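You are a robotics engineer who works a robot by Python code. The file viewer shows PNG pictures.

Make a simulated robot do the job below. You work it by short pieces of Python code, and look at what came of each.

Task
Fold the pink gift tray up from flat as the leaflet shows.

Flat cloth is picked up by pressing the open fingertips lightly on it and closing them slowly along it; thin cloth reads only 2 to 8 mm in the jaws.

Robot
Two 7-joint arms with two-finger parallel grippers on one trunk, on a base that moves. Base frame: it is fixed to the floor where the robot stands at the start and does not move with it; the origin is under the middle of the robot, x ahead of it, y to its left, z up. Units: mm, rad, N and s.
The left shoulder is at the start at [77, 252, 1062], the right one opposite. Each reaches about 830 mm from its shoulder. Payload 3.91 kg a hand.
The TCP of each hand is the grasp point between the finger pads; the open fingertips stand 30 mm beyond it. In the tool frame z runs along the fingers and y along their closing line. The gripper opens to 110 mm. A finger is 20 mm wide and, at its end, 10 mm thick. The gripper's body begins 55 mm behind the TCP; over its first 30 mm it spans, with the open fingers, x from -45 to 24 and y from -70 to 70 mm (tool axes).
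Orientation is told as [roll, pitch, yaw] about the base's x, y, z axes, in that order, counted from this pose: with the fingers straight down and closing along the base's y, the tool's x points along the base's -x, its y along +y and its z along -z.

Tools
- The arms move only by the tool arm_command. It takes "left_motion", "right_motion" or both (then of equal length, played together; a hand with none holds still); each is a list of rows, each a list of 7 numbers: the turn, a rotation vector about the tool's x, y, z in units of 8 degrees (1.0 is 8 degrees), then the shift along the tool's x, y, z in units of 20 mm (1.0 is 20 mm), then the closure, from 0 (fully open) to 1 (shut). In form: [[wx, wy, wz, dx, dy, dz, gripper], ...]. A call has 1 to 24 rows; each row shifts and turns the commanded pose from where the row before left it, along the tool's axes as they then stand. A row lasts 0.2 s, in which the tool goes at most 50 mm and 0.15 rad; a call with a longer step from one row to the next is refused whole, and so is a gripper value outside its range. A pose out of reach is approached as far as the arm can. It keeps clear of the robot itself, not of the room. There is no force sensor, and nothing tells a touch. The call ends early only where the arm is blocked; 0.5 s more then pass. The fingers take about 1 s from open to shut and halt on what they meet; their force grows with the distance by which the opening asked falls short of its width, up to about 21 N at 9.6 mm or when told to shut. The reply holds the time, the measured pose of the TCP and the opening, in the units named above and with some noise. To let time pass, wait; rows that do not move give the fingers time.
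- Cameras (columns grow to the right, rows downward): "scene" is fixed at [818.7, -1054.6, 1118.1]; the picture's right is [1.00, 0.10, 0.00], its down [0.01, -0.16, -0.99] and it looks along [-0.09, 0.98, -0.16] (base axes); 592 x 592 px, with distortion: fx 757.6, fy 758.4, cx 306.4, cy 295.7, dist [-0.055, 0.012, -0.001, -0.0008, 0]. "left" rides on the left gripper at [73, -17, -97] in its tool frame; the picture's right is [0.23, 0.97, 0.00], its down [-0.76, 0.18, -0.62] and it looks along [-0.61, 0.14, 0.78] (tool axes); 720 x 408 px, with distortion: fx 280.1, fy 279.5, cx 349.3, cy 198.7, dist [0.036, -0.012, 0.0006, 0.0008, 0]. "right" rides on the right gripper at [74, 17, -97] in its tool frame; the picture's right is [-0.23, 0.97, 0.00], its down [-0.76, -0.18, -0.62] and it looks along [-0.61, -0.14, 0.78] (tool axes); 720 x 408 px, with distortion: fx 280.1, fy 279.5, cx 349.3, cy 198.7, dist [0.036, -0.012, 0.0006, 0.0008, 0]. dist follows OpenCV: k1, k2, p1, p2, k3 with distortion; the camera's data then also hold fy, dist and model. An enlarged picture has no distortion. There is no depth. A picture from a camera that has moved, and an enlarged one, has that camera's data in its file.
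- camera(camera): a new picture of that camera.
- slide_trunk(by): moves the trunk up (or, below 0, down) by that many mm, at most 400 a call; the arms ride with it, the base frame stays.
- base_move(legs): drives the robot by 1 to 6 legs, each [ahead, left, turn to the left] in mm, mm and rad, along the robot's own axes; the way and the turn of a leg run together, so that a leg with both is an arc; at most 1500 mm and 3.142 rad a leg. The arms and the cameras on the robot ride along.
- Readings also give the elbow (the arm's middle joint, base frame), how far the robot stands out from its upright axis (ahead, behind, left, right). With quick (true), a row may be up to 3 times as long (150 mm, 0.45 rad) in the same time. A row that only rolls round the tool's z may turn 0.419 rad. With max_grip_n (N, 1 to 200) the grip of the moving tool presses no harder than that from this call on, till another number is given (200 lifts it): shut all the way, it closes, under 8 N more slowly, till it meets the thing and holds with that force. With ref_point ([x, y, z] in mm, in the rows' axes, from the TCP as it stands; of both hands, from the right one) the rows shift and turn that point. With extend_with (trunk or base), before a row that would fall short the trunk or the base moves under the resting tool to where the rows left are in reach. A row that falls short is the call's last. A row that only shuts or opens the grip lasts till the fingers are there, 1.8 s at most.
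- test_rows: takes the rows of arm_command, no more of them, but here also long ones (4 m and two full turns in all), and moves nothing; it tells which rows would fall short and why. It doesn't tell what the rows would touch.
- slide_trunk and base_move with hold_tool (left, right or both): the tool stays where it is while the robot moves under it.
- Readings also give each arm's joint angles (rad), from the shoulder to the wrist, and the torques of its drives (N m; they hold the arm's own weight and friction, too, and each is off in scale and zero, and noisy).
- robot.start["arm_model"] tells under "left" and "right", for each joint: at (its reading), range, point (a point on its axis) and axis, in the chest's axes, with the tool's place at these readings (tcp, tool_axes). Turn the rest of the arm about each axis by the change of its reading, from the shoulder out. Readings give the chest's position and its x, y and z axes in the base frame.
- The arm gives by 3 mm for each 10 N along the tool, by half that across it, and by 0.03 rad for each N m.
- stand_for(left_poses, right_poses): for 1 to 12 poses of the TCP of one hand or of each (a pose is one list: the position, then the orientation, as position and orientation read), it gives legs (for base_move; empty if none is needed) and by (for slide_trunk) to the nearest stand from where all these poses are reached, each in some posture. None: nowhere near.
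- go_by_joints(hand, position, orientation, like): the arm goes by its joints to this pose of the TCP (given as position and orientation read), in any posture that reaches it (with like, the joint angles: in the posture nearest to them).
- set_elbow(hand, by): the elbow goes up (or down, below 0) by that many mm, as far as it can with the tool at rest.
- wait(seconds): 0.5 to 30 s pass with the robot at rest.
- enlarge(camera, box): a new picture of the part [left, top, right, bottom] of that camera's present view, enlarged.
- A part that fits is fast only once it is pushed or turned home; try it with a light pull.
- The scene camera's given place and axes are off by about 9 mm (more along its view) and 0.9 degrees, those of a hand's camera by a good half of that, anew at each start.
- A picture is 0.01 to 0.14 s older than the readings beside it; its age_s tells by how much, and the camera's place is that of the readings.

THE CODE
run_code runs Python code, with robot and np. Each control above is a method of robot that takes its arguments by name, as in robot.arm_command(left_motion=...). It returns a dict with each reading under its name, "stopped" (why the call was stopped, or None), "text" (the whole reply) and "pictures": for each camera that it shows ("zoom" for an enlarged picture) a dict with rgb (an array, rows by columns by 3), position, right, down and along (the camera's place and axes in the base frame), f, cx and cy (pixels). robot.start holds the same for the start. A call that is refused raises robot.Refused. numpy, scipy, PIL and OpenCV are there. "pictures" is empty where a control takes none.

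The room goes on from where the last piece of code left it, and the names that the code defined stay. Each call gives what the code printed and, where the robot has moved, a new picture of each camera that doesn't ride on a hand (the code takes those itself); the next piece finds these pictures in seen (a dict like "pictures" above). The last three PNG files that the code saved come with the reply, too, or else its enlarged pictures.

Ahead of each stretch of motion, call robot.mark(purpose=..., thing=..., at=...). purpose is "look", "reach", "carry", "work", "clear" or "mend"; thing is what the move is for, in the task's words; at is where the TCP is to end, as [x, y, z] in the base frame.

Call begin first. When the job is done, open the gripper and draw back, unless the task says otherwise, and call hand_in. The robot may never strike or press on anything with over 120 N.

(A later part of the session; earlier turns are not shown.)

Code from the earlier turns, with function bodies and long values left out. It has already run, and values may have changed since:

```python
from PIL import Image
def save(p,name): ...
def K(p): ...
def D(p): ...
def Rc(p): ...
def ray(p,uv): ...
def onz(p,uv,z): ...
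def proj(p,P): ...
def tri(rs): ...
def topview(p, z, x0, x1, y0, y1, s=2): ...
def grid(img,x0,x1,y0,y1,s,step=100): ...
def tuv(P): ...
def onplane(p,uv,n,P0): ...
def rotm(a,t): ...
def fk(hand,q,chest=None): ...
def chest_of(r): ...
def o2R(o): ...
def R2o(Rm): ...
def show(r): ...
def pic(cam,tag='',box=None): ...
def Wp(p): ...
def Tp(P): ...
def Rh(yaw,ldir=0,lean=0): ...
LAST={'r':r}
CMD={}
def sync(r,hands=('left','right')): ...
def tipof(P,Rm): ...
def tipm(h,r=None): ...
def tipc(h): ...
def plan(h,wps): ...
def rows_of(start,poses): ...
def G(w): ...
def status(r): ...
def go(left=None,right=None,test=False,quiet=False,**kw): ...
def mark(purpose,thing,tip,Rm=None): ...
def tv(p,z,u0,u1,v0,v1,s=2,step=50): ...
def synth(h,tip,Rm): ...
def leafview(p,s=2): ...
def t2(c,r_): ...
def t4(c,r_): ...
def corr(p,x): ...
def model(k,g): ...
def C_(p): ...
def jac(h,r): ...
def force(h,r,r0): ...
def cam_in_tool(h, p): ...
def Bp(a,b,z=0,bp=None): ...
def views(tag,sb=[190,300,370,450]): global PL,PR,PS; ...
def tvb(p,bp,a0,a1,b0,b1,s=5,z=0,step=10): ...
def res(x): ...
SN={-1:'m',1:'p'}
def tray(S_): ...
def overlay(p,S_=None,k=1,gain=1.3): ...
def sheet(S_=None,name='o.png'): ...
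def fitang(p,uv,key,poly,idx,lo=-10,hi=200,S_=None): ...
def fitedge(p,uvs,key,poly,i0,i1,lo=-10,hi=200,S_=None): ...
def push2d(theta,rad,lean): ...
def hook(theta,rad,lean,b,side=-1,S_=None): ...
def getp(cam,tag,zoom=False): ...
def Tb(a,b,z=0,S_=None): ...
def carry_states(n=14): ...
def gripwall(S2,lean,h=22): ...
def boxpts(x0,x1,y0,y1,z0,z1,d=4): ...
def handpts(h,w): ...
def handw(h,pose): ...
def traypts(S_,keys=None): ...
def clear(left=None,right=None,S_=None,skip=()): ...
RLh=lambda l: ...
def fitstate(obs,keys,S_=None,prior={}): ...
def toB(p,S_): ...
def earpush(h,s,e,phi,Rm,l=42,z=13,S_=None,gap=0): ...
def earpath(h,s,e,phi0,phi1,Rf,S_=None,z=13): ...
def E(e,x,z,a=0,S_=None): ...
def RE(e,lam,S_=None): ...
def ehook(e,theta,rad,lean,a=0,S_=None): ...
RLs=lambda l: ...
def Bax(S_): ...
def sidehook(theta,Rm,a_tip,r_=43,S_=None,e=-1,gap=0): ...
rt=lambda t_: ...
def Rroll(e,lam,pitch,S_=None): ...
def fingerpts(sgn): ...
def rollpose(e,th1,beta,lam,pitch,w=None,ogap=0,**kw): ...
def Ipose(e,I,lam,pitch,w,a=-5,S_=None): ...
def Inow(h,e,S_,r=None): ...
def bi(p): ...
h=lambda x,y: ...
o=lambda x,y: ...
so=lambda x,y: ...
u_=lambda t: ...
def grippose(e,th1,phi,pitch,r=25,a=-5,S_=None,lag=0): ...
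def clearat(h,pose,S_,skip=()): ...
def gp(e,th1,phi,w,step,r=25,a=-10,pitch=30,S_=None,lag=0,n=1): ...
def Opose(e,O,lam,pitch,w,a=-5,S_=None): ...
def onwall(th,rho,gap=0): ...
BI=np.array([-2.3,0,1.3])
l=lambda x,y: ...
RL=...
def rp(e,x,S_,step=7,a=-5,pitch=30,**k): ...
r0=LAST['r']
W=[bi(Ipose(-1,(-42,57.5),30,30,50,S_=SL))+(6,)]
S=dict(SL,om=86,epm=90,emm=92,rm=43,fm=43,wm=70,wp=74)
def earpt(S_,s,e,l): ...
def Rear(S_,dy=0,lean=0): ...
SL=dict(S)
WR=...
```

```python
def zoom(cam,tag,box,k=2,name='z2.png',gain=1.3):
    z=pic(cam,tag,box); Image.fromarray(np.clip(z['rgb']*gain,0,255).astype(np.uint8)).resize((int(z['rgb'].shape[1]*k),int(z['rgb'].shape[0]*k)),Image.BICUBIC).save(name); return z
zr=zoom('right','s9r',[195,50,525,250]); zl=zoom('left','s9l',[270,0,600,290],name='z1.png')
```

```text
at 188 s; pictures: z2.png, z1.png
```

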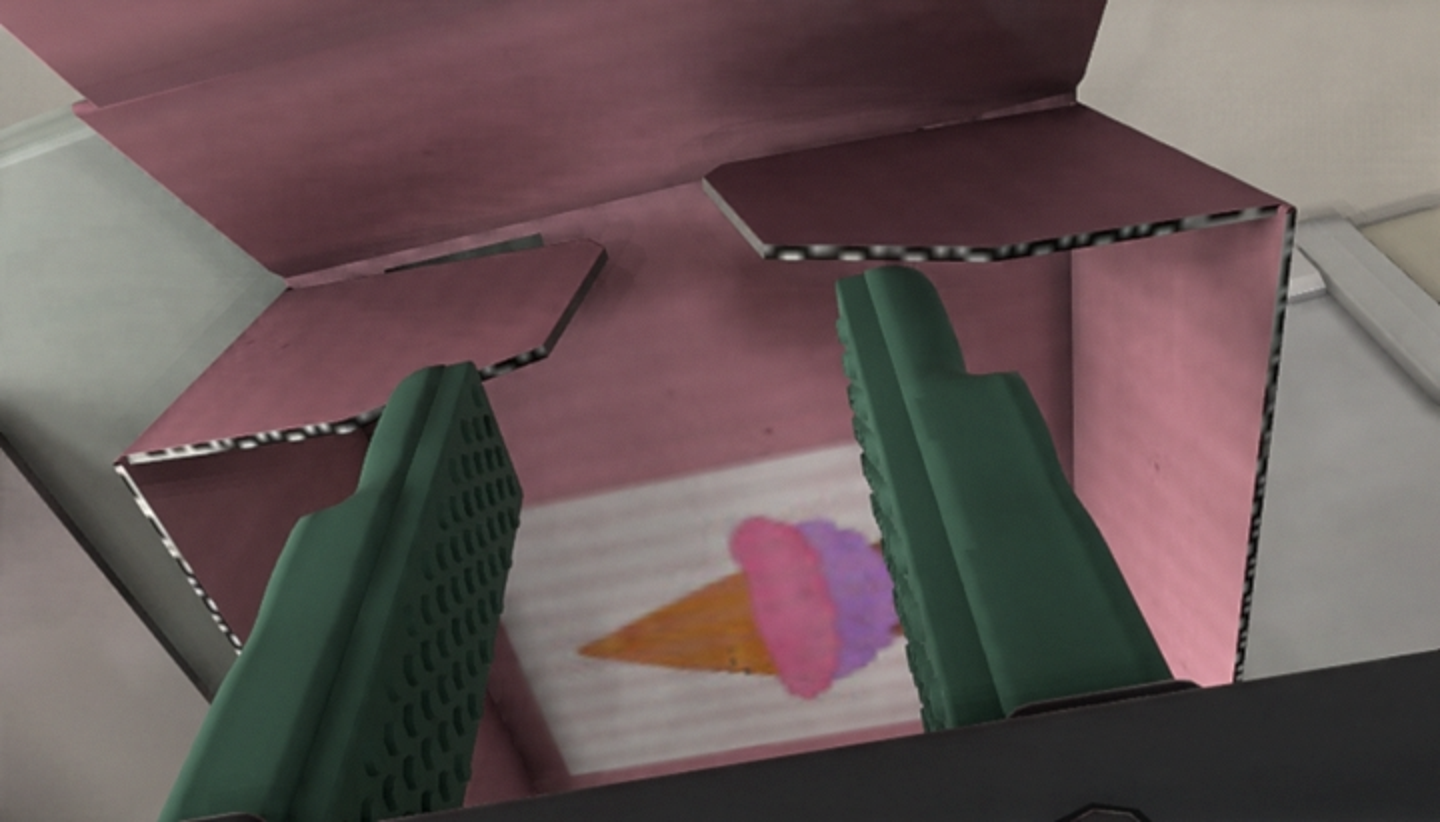

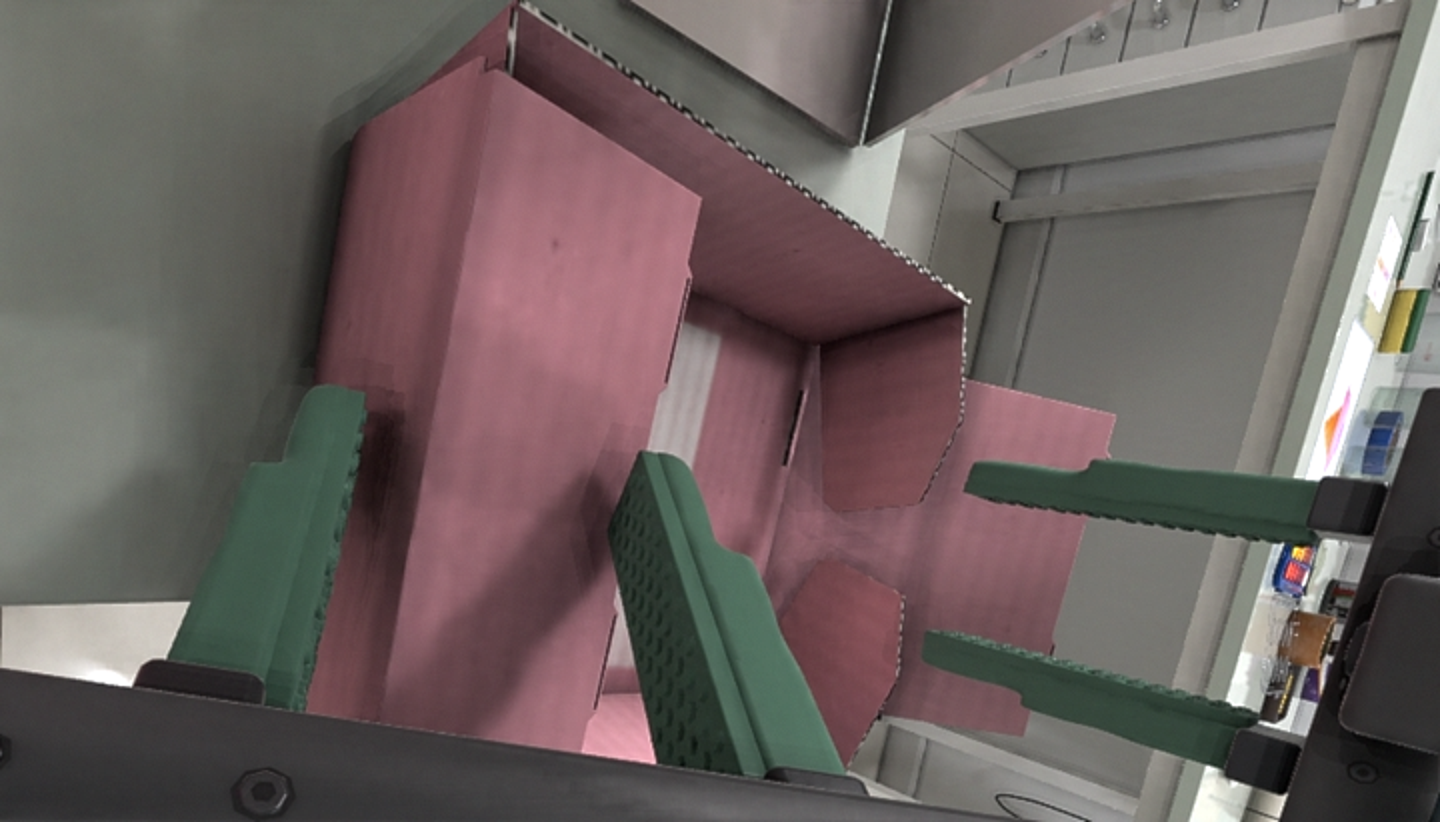

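```python
obs=[(zr,h(120,465),('wm',2)),(zr,h(1291,209),('wp',2)),(zr,h(546,353),('emp',3)),(zr,h(604,254),('emp',2)),(zr,h(765,253),('epp',3)),(zr,h(706,180),('epp',2)),(zr,h(995,256),('epp',4)),
 (zr,h(570,773),(-55.7,-39.5)),(zr,h(76,108),('op',3)),(zr,h(283,280),('op',0)),(zr,h(1078,97),('wp',1))]
SR=fitstate(obs,['u','v','ang','wm','wp','emp','epp','op'],SL)
obs=[(zl,h(969,301),('wm',2)),(zl,h(517,3),('wm',3)),(zl,h(484,60),('om',3)),(zl,h(700,199),('fm',3)),(zl,h(362,128),('om',0)),(zl,h(720,336),(-55.7,39.5)),(zl,h(814,345),('wm',1)),(zl,h(923,502),('emp',3)),(zl,h(903,596),('epp',3)),(zl,h(1115,415),('fp',3)),(zl,h(1024,736),('fp',2))]
S2=fitstate(obs,['u','v','ang','wm','wp','om','fm','op'],SR)
for S_ in (SR,S2):
    print(earpt(S_,-1,1,50).round(1),earpt(S_,1,1,50).round(1)); q=toB(tipm('right'),S_); print('tip a,x,z',q[0],q[1]-95,q[2]+1)
```

```text
{'u': -217.9, 'v': 164.2, 'ang': 86.5, 'wm': 74.8, 'wp': 75.6, 'emp': 87.9, 'epp': 81.7, 'op': 40.7} res [-0.1 -0.8 -0.2 -0.7 -0.7  0.   1.7 -0.3  0.1 -0.5 -0.5  1.5 -0.3 -1.4
  1.2  1.3  1.2 -0.1  0.8 -1.6 -2.7  2. ]
{'u': -216.9, 'v': 165.7, 'ang': 86.6, 'wm': 75.3, 'wp': 75.8, 'om': 85.5, 'fm': 49.4, 'op': 41.5} res [ 1.8  0.3  1.2 -1.2 -0.1 -1.4  0.3  1.8 -2.2  2.1  1.  -0.2  0.5 -0.4
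 -1.1  0.8  0.7 -0.4  0.2 -0.7 -0.6  0.3]
[-28.3  -0.1  52.9] [28.1  5.2 52.3]
tip a,x,z 1.5671820691558018 1.6175157790925567 64.23050473779904
[-27.9  -0.1  52.6] [27.8  5.2 52.1]
tip a,x,z 0.2384452556131551 2.483724793245358 64.23050473779904
at 188 s; pictures: none, as the robot has not moved
```

```python
SL=dict(S2,u=-217.2,v=165.2,ang=86.5,rm=46,fm=35,emp=88,epp=82)
BR=np.array([-0.9,0.1,1.8])
WR=[(E(1,2.5,53.5,0,SL)+BR,None,G(40),8),(E(1,1,48.5,0,SL)+BR,None,G(28),3),(E(1,-0.7,43.3,0,SL)+BR,None,G(17),3)]
mark('work','side walls of the pink gift tray, upright by the front ears',WR[-1][0],CMD['right'][1])
go(right=WR)
views('s10',[0,290,160,450]); sheet(dict(SL,wm=88,wp=88,emp=91,epp=87))
```

```text
left tip [-137.1  157.7  852.1] m-c [ 3.2  0.1 -0.1] rot [ 0.   0.5 -0.1] w 50.0 elbow [  43.  558. 1066.] q [ 1.61  0.68 -1.49  1.66 -1.49  0.79  0.26]
right tip [-310.2  171.1  848. ] m-c [ 2.  -0.   1.3] rot [ 0.2  0.3 -0.2] w 14.5 elbow [-594.   42. 1117.] q [ 1.83  0.49 -1.7   1.96 -1.8   1.4  -2.54]
at 189 s; pictures: scene, v.png, o.png
```

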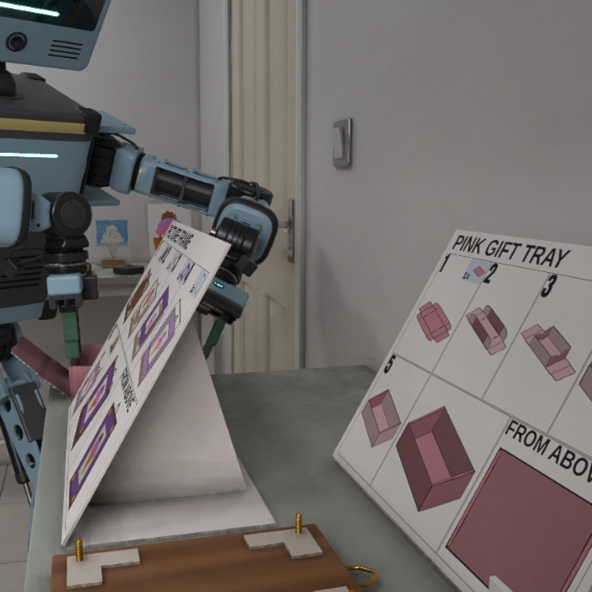

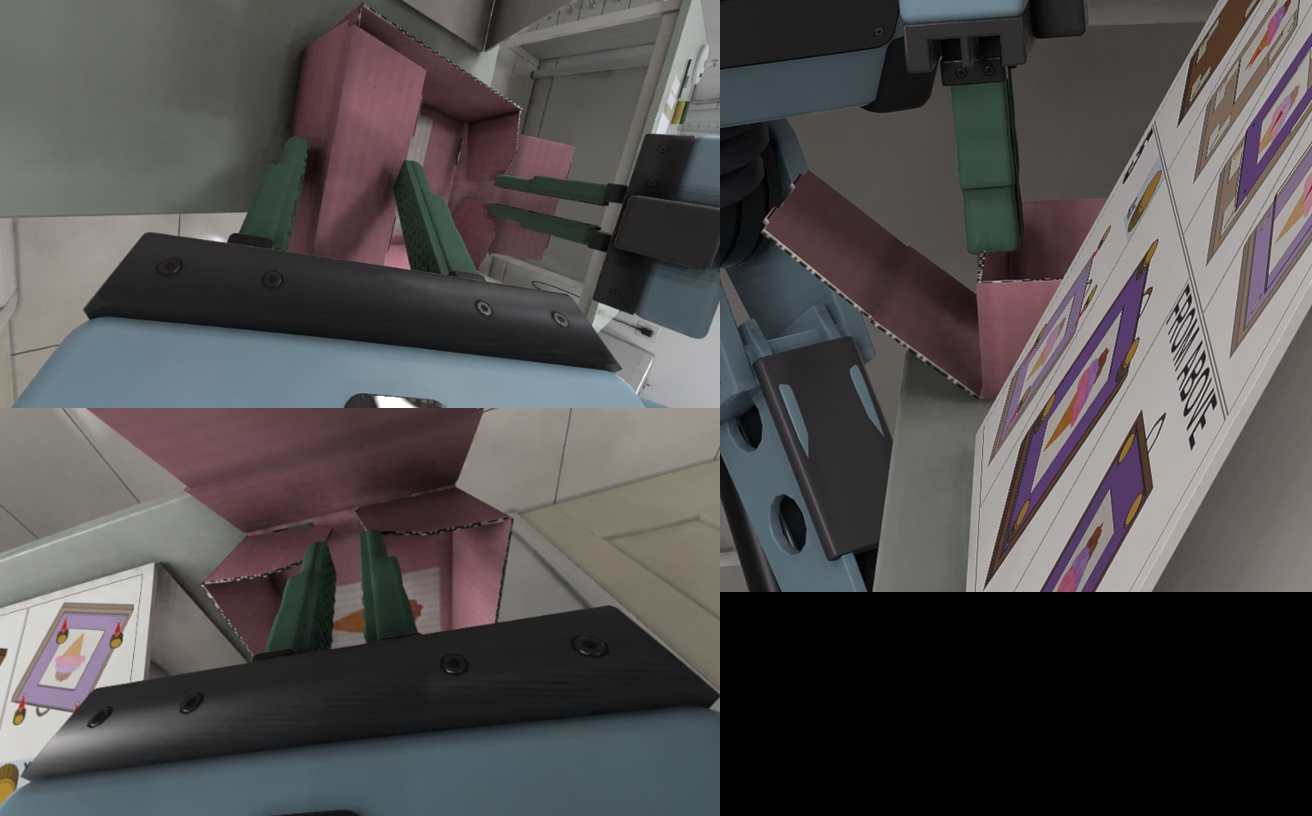

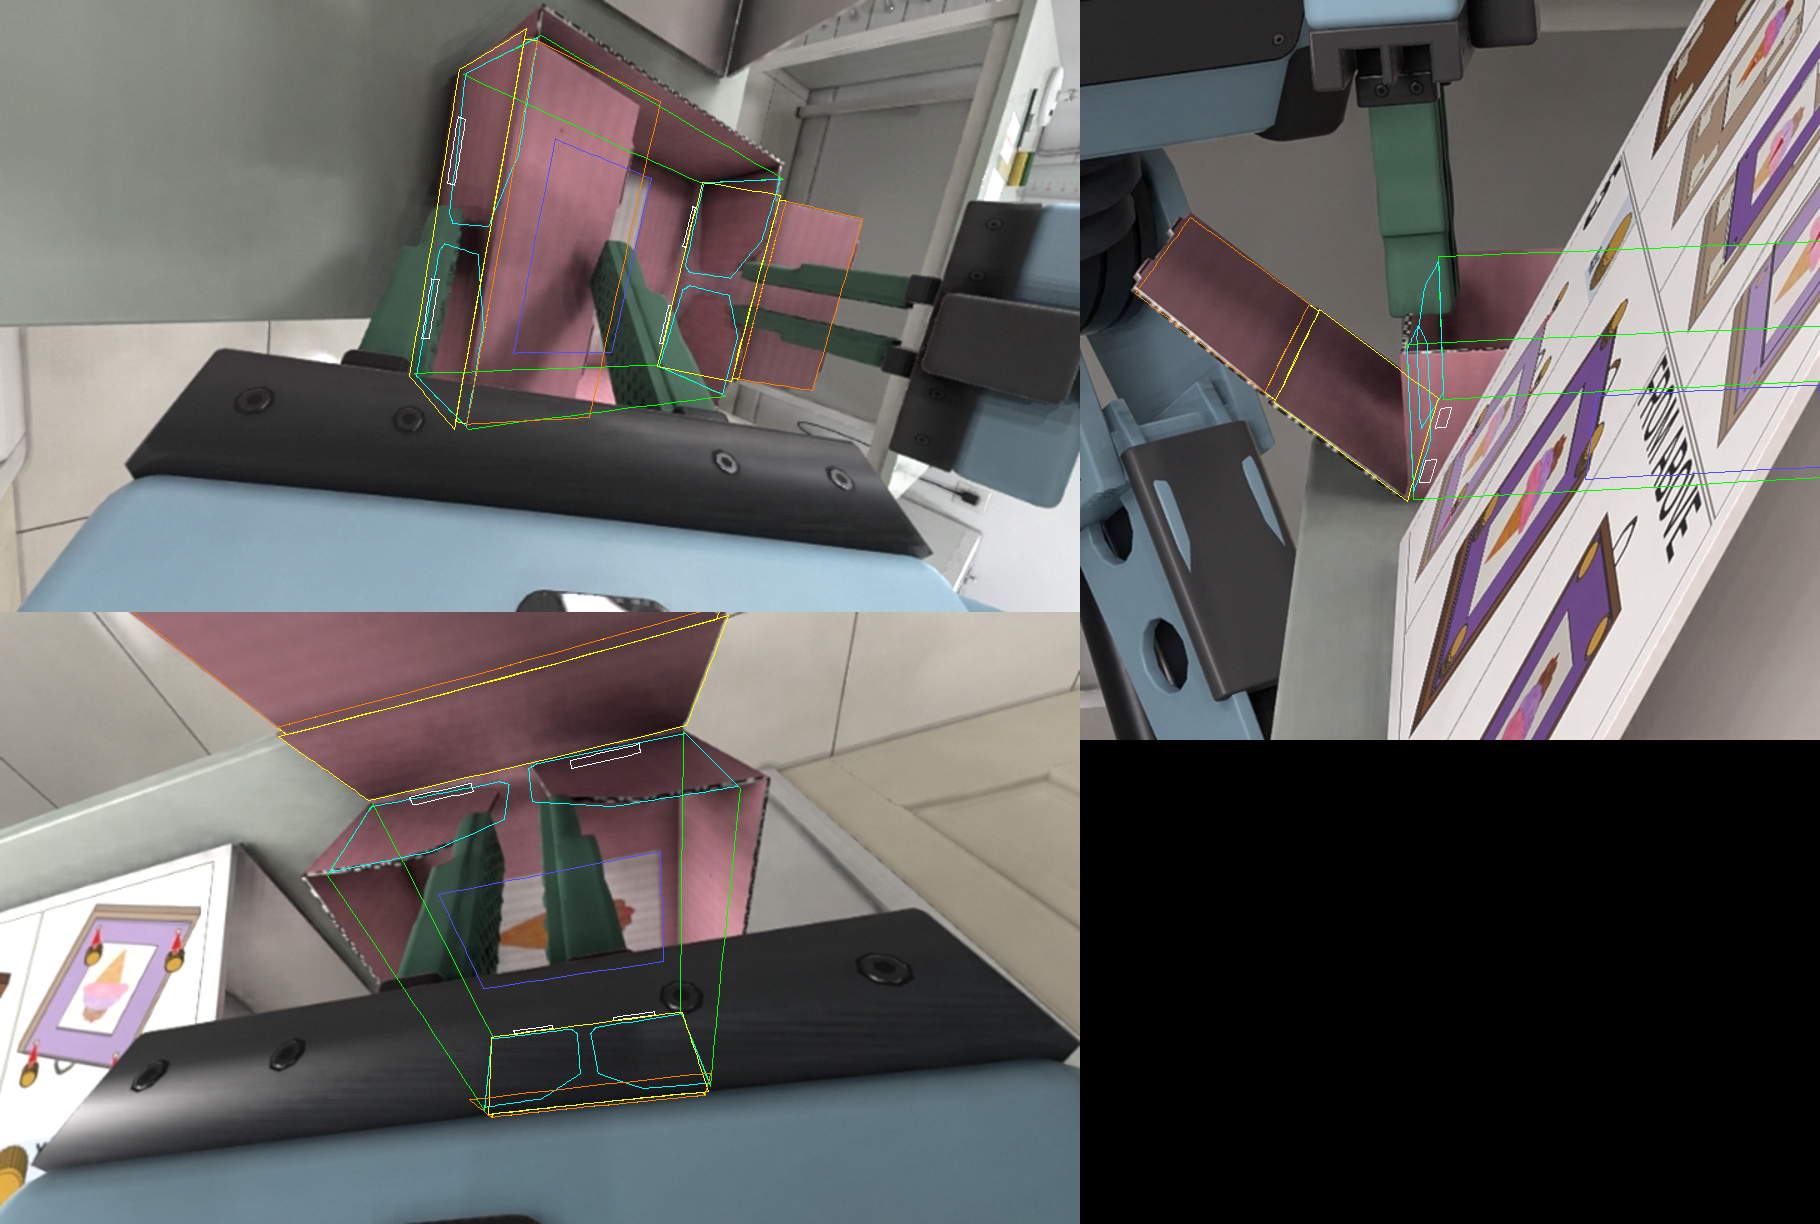

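```python
print(LAST['r']['text'])
zr=zoom('right','s10r',[195,50,525,250]); zl=zoom('left','s10l',[400,90,600,290],name='z1.png'); zs=zoom('scene','s10s',[45,335,105,400],k=1.5,name='z3.png')
```

```text
time_s: 189.4
left_position: [527.2, 116.9, 874.5]
left_orientation: [0.59, 0.454, 2.172]
left_grip_width: 50.0
left_joint angles: [1.613, 0.681, -1.494, 1.656, -1.492, 0.789, 0.262]
left_joint torques: [13.22, -0.06, 8.88, 1.78, 0.19, -0.28, -0.16]
left_elbow: [540.2, 537.3, 1065.9]
right_position: [352.3, 47.1, 878.0]
right_orientation: [-0.003, -0.047, 0.317]
right_grip_width: 14.5
right_joint angles: [1.834, 0.494, -1.696, 1.957, -1.801, 1.4, -2.538]
right_joint torques: [12.53, -0.45, 5.49, 0.38, -0.19, 0.14, 0.05]
right_elbow: [136.9, -177.2, 1116.6]
right joints allow a turn about the tool's z of: [5.76, -0.524]
trunk travel left (down, up): [-427.0, 88.0]
robot x, y, heading: [41.0, 339.6, -0.575]
stands out: [610.0, 280.0, 507.0, 446.0]
chest position: [71.1, 318.1, 1174.6]
chest axes: [[0.7698, -0.4939, -0.4043], [0.54, 0.8417, 0.0], [0.3403, -0.2183, 0.9146]]
at 189 s; pictures: z2.png, z1.png, z3.png
```

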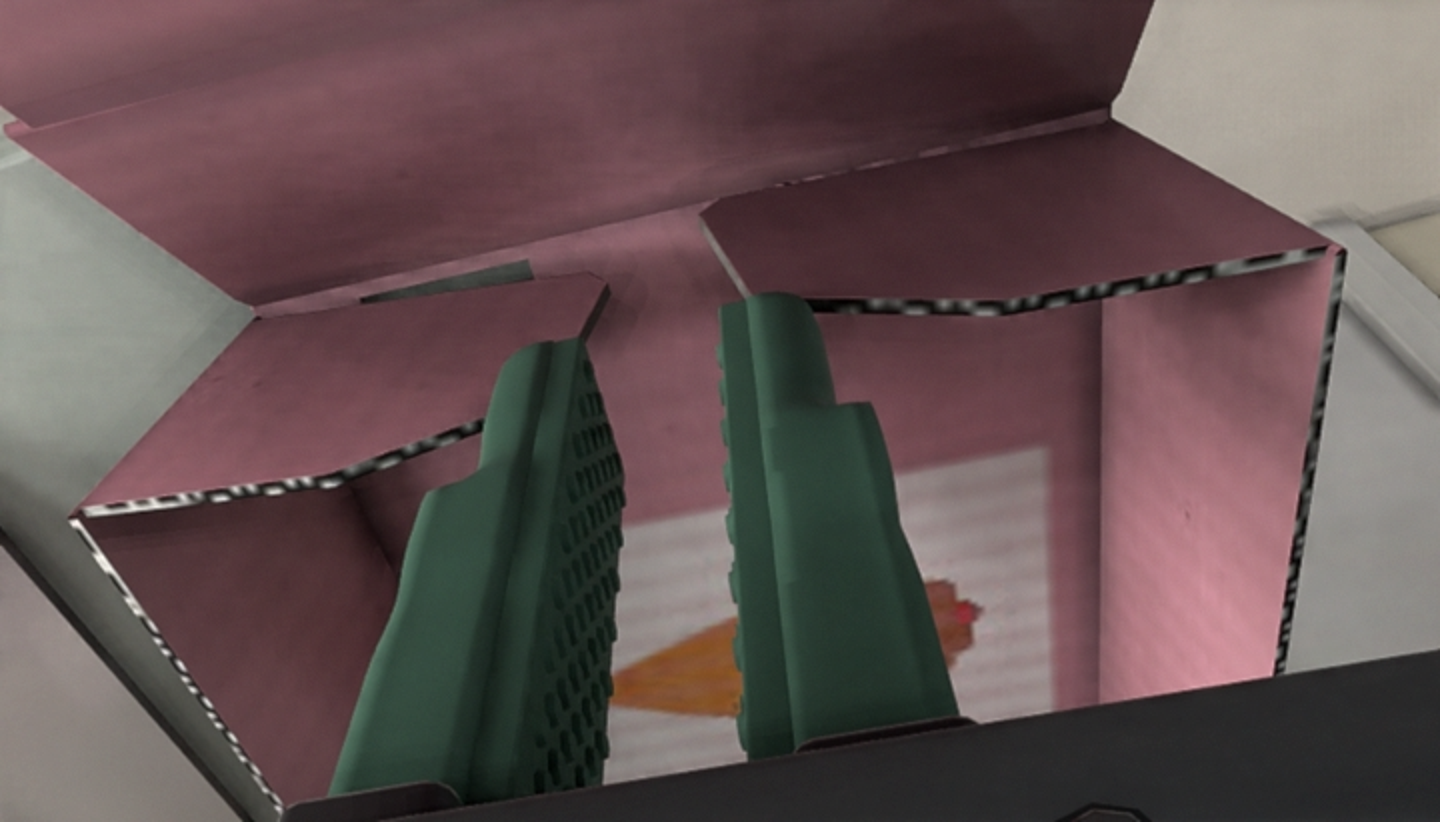

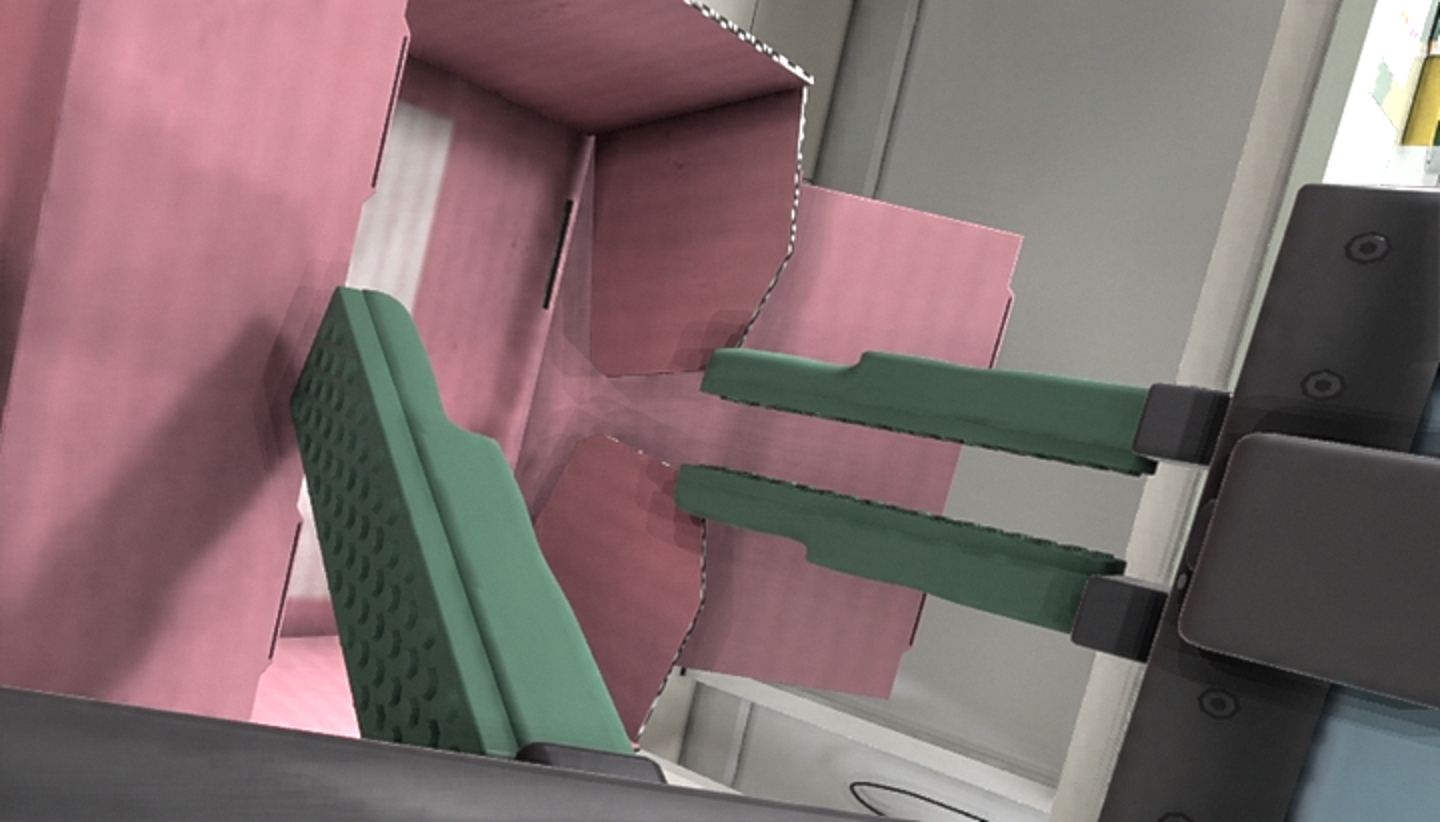

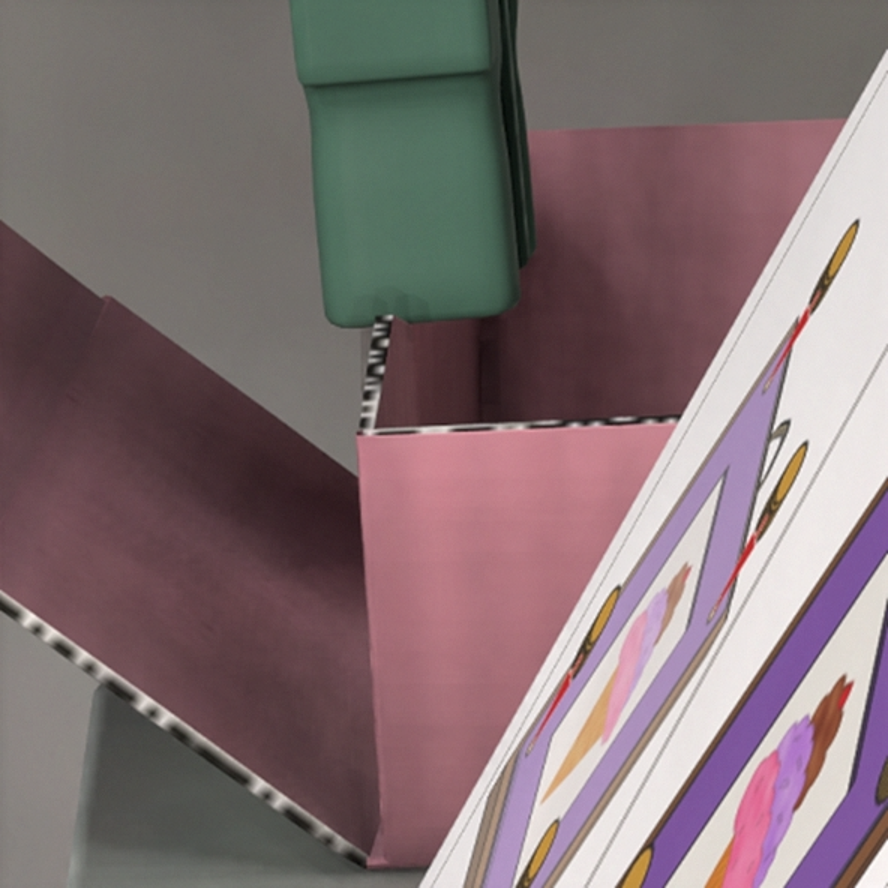

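```python
def rnow():
    q=toB(tipm('right'),SL); return np.array([q[0],q[1]-95,q[2]+1]).round(1), LAST['r']['right_grip_width']
BR=np.array([-1.5,0.,-0.3])
mark('mend','front ears: fingertips farther out on their top edges',E(1,0,45,0,SL),CMD['right'][1])
go(right=[(E(1,0.5,56.5,0,SL)+BR,None,G(17),12),(E(1,1.5,56.5,0,SL)+BR,None,G(48),12,2),(E(1,1.5,51.3,0,SL)+BR,None,G(48),3)],quiet=True); r1=LAST['r']; print(rnow())
views('s11',[0,290,160,450]); zl=zoom('left','s11l',[400,90,600,290],name='z1.png')
```

```text
(array([-0.2,  0.5, 51.7]), 47.1)
at 191 s; pictures: scene, v.png, z1.png
```

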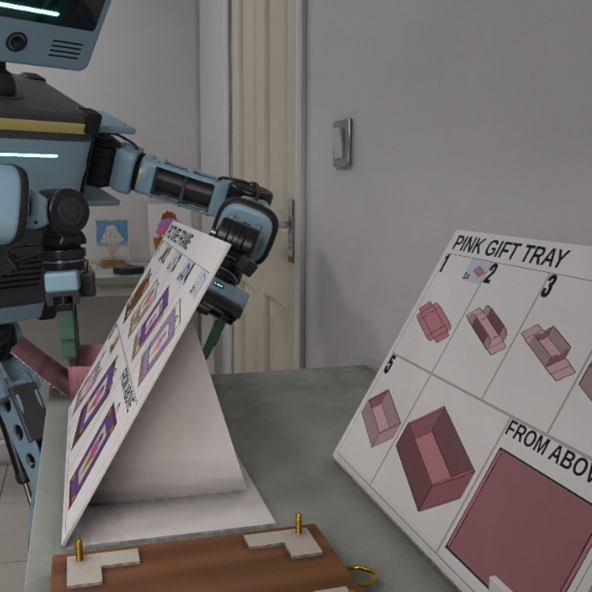

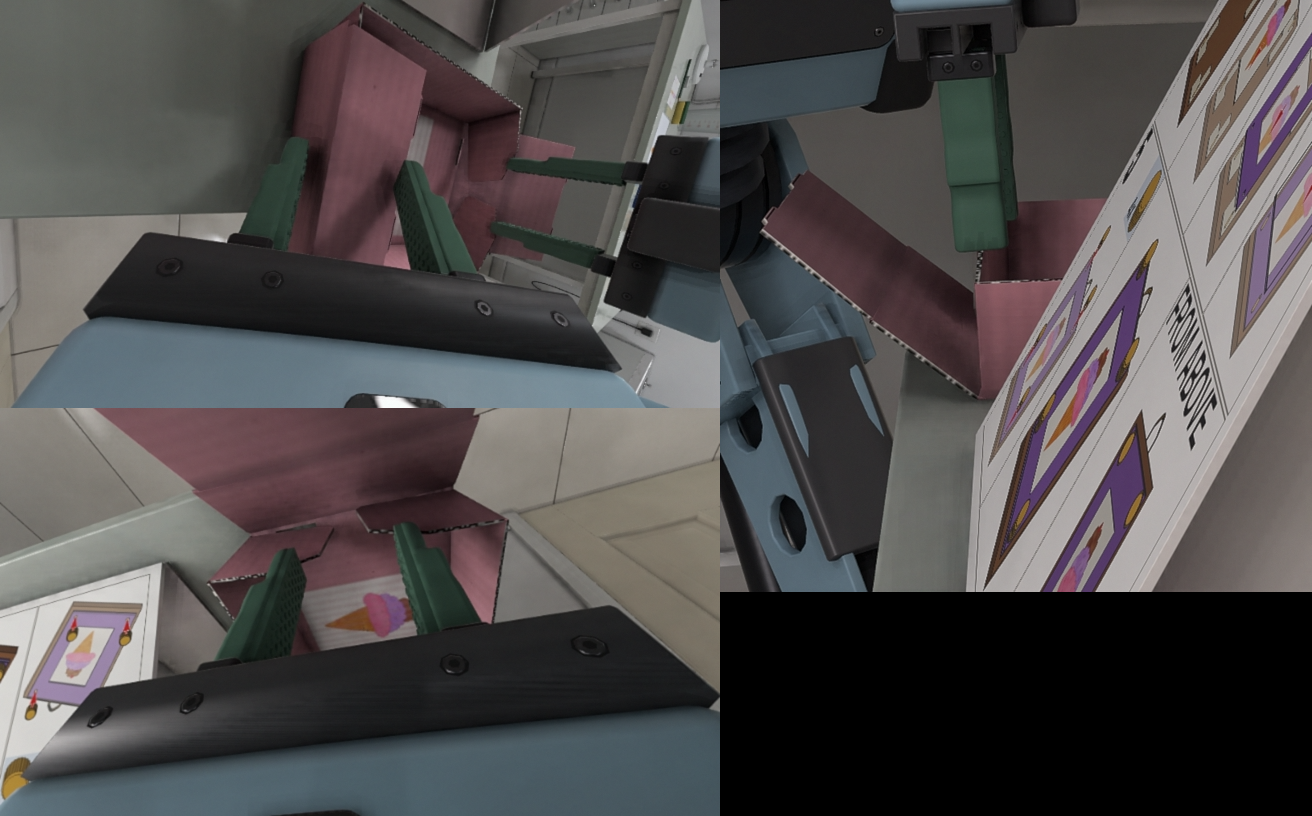

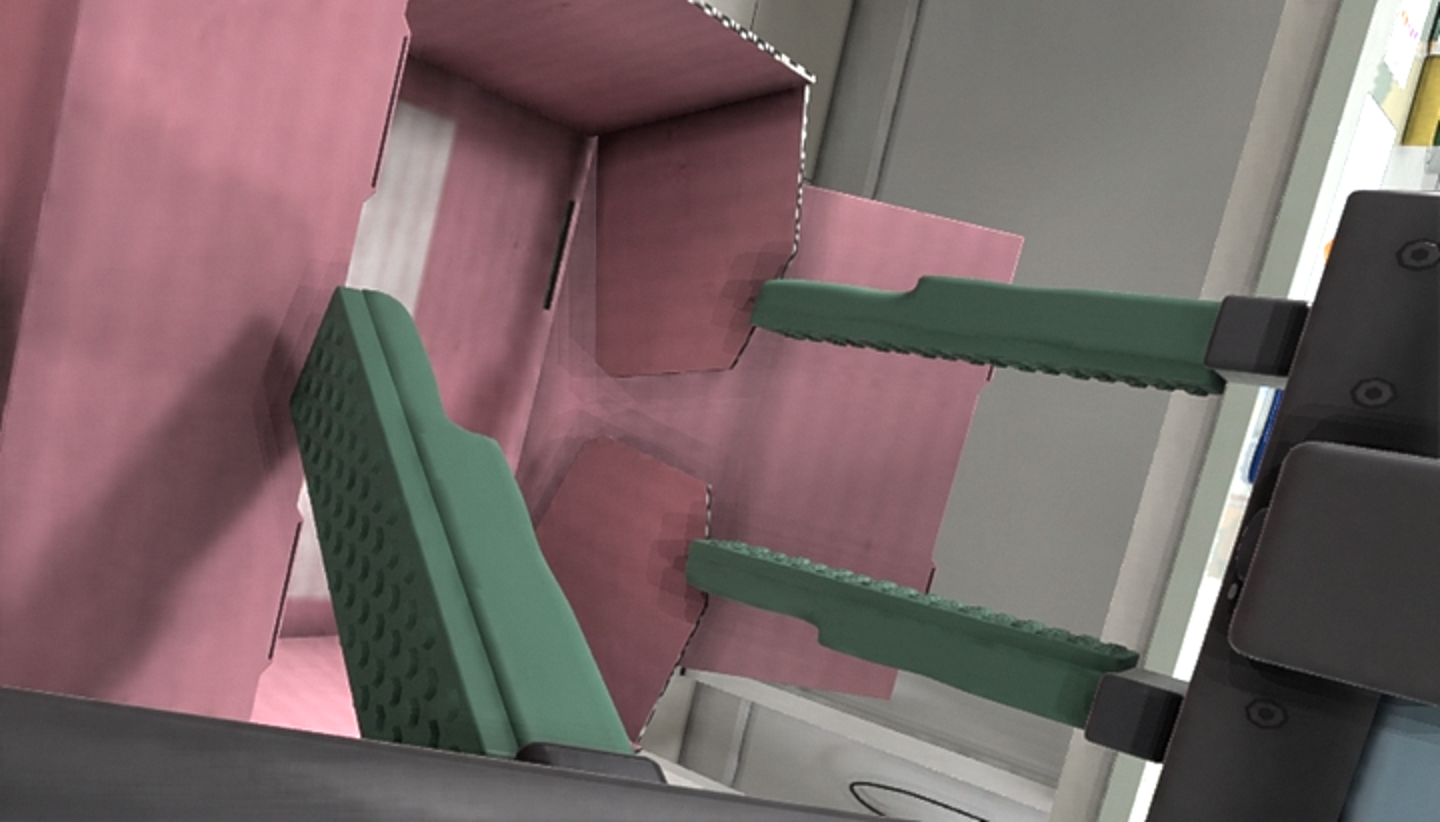

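```python
mark('work','side walls of the pink gift tray, upright by the front ears',E(1,0,45,0,SL),CMD['right'][1])
WR=[(E(1,1,49,0,SL)+BR,None,G(47),3),(E(1,0.5,47,0,SL)+BR,None,G(44),3),(E(1,0,45.3,0,SL)+BR,None,G(38),3),(E(1,-0.3,44.3,0,SL)+BR,None,G(32),3)]
go(right=WR); print(rnow(),force('right',LAST['r'],r1))
views('s12',[0,290,160,450]); sheet(dict(SL,wm=87,wp=87,emp=91,epp=87))
```

```text
left tip [-137.4  157.6  851.8] m-c [ 2.9  0.  -0.4] rot [-0.2  0.4  0.1] w 50.0 elbow [  43.  558. 1066.] q [ 1.61  0.68 -1.49  1.66 -1.49  0.79  0.26]
right tip [-313.6  170.3  848.3] m-c [-0.4 -0.7  2.7] rot [ 0.1  0.1 -0. ] w 31.1 elbow [-597.   39. 1113.] q [ 1.83  0.5  -1.7   1.96 -1.81  1.4  -2.54]
(array([-0.8,  1.6, 46.7]), 31.1) [ 0.9 -0.5 -2.4]
at 192 s; pictures: scene, v.png, o.png
```

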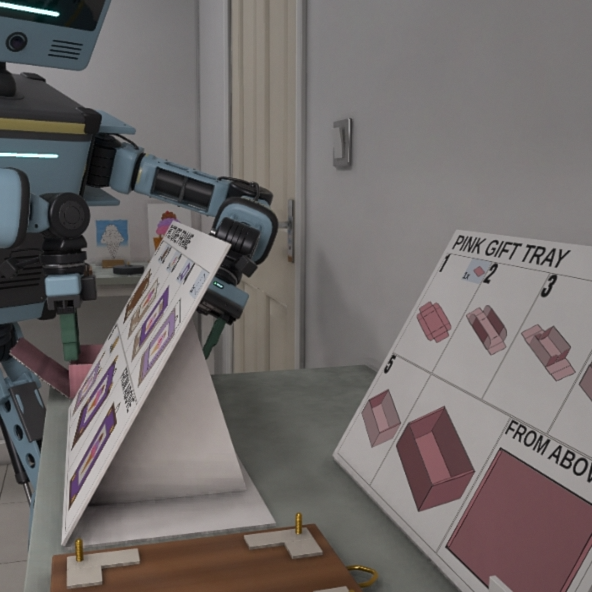

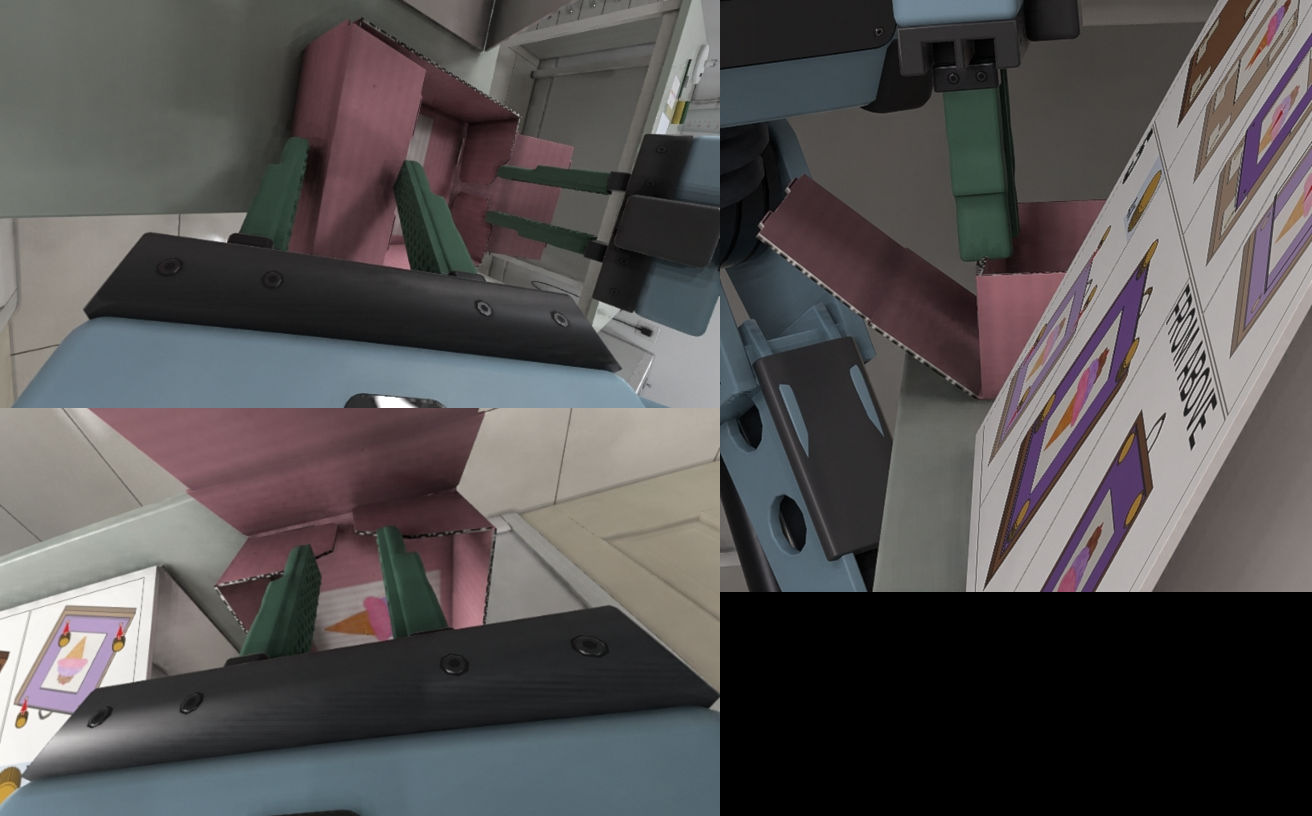

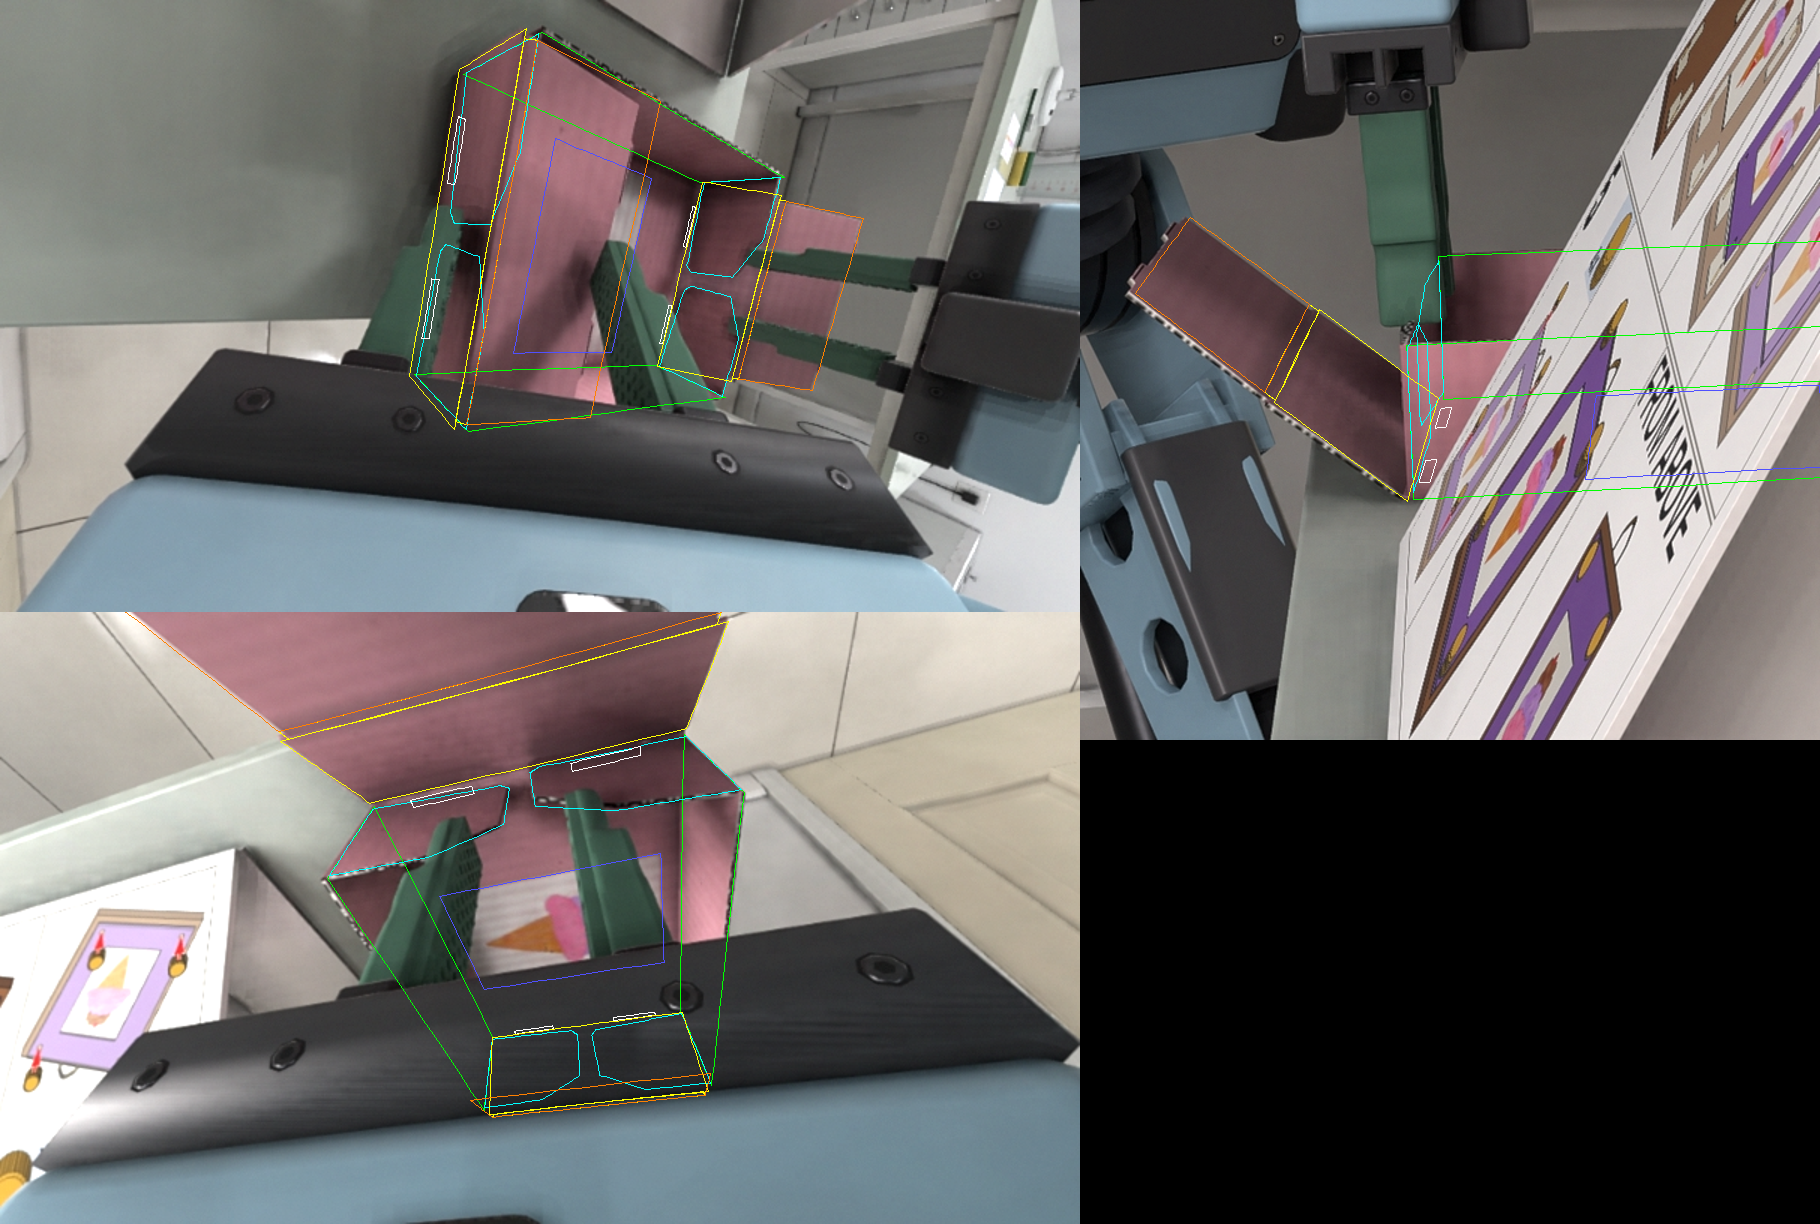

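```python
print(Inow('left',-1,SL))
for r2 in (36,38,40): print(r2,rollpose(-1,89,87,30,30,None,r2=r2,S_=SL)[3])
WR=[(E(1,-1.5,43.6,0,SL)+BR+[0,0.4,0],None,G(30),2),(E(1,-2.8,43.0,0,SL)+BR+[0,0.5,0],None,G(27.5),2)]
go(right=WR); print(rnow(),force('right',LAST['r'],r1))
views('s13',[0,290,160,450]); SL=dict(SL,wm=88,wp=88,emp=91,epp=86,om=85.5,rm=45,fm=47); sheet(SL)
```

```text
[[-39.0, 58.4], [4.3, 33.3]]
36 {'w': 45.6, 'I': [-37.8, 58.9], 'O': [1.7, 36.1], 'og': 0.1}
38 {'w': 47.8, 'I': [-39.8, 59.0], 'O': [1.6, 35.1], 'og': 0.0}
40 {'w': 50.2, 'I': [-41.8, 59.2], 'O': [1.7, 34.1], 'og': 0.1}
left tip [-137.3  157.6  851.9] m-c [ 3.   0.  -0.3] rot [-0.2  0.4  0.1] w 50.2 elbow [  43.  558. 1066.] q [ 1.61  0.68 -1.49  1.66 -1.49  0.79  0.26]
right tip [-308.9  170.8  846.4] m-c [ 1.8 -0.6  2.1] rot [ 0.2  0.1 -0. ] w 26.4 elbow [-592.   40. 1111.] q [ 1.83  0.49 -1.7   1.95 -1.81  1.4  -2.54]
(array([-0. , -3.1, 44.8]), 26.4) [ 0.1  1.  -0.7]
at 193 s; pictures: scene, v.png, o.png
```

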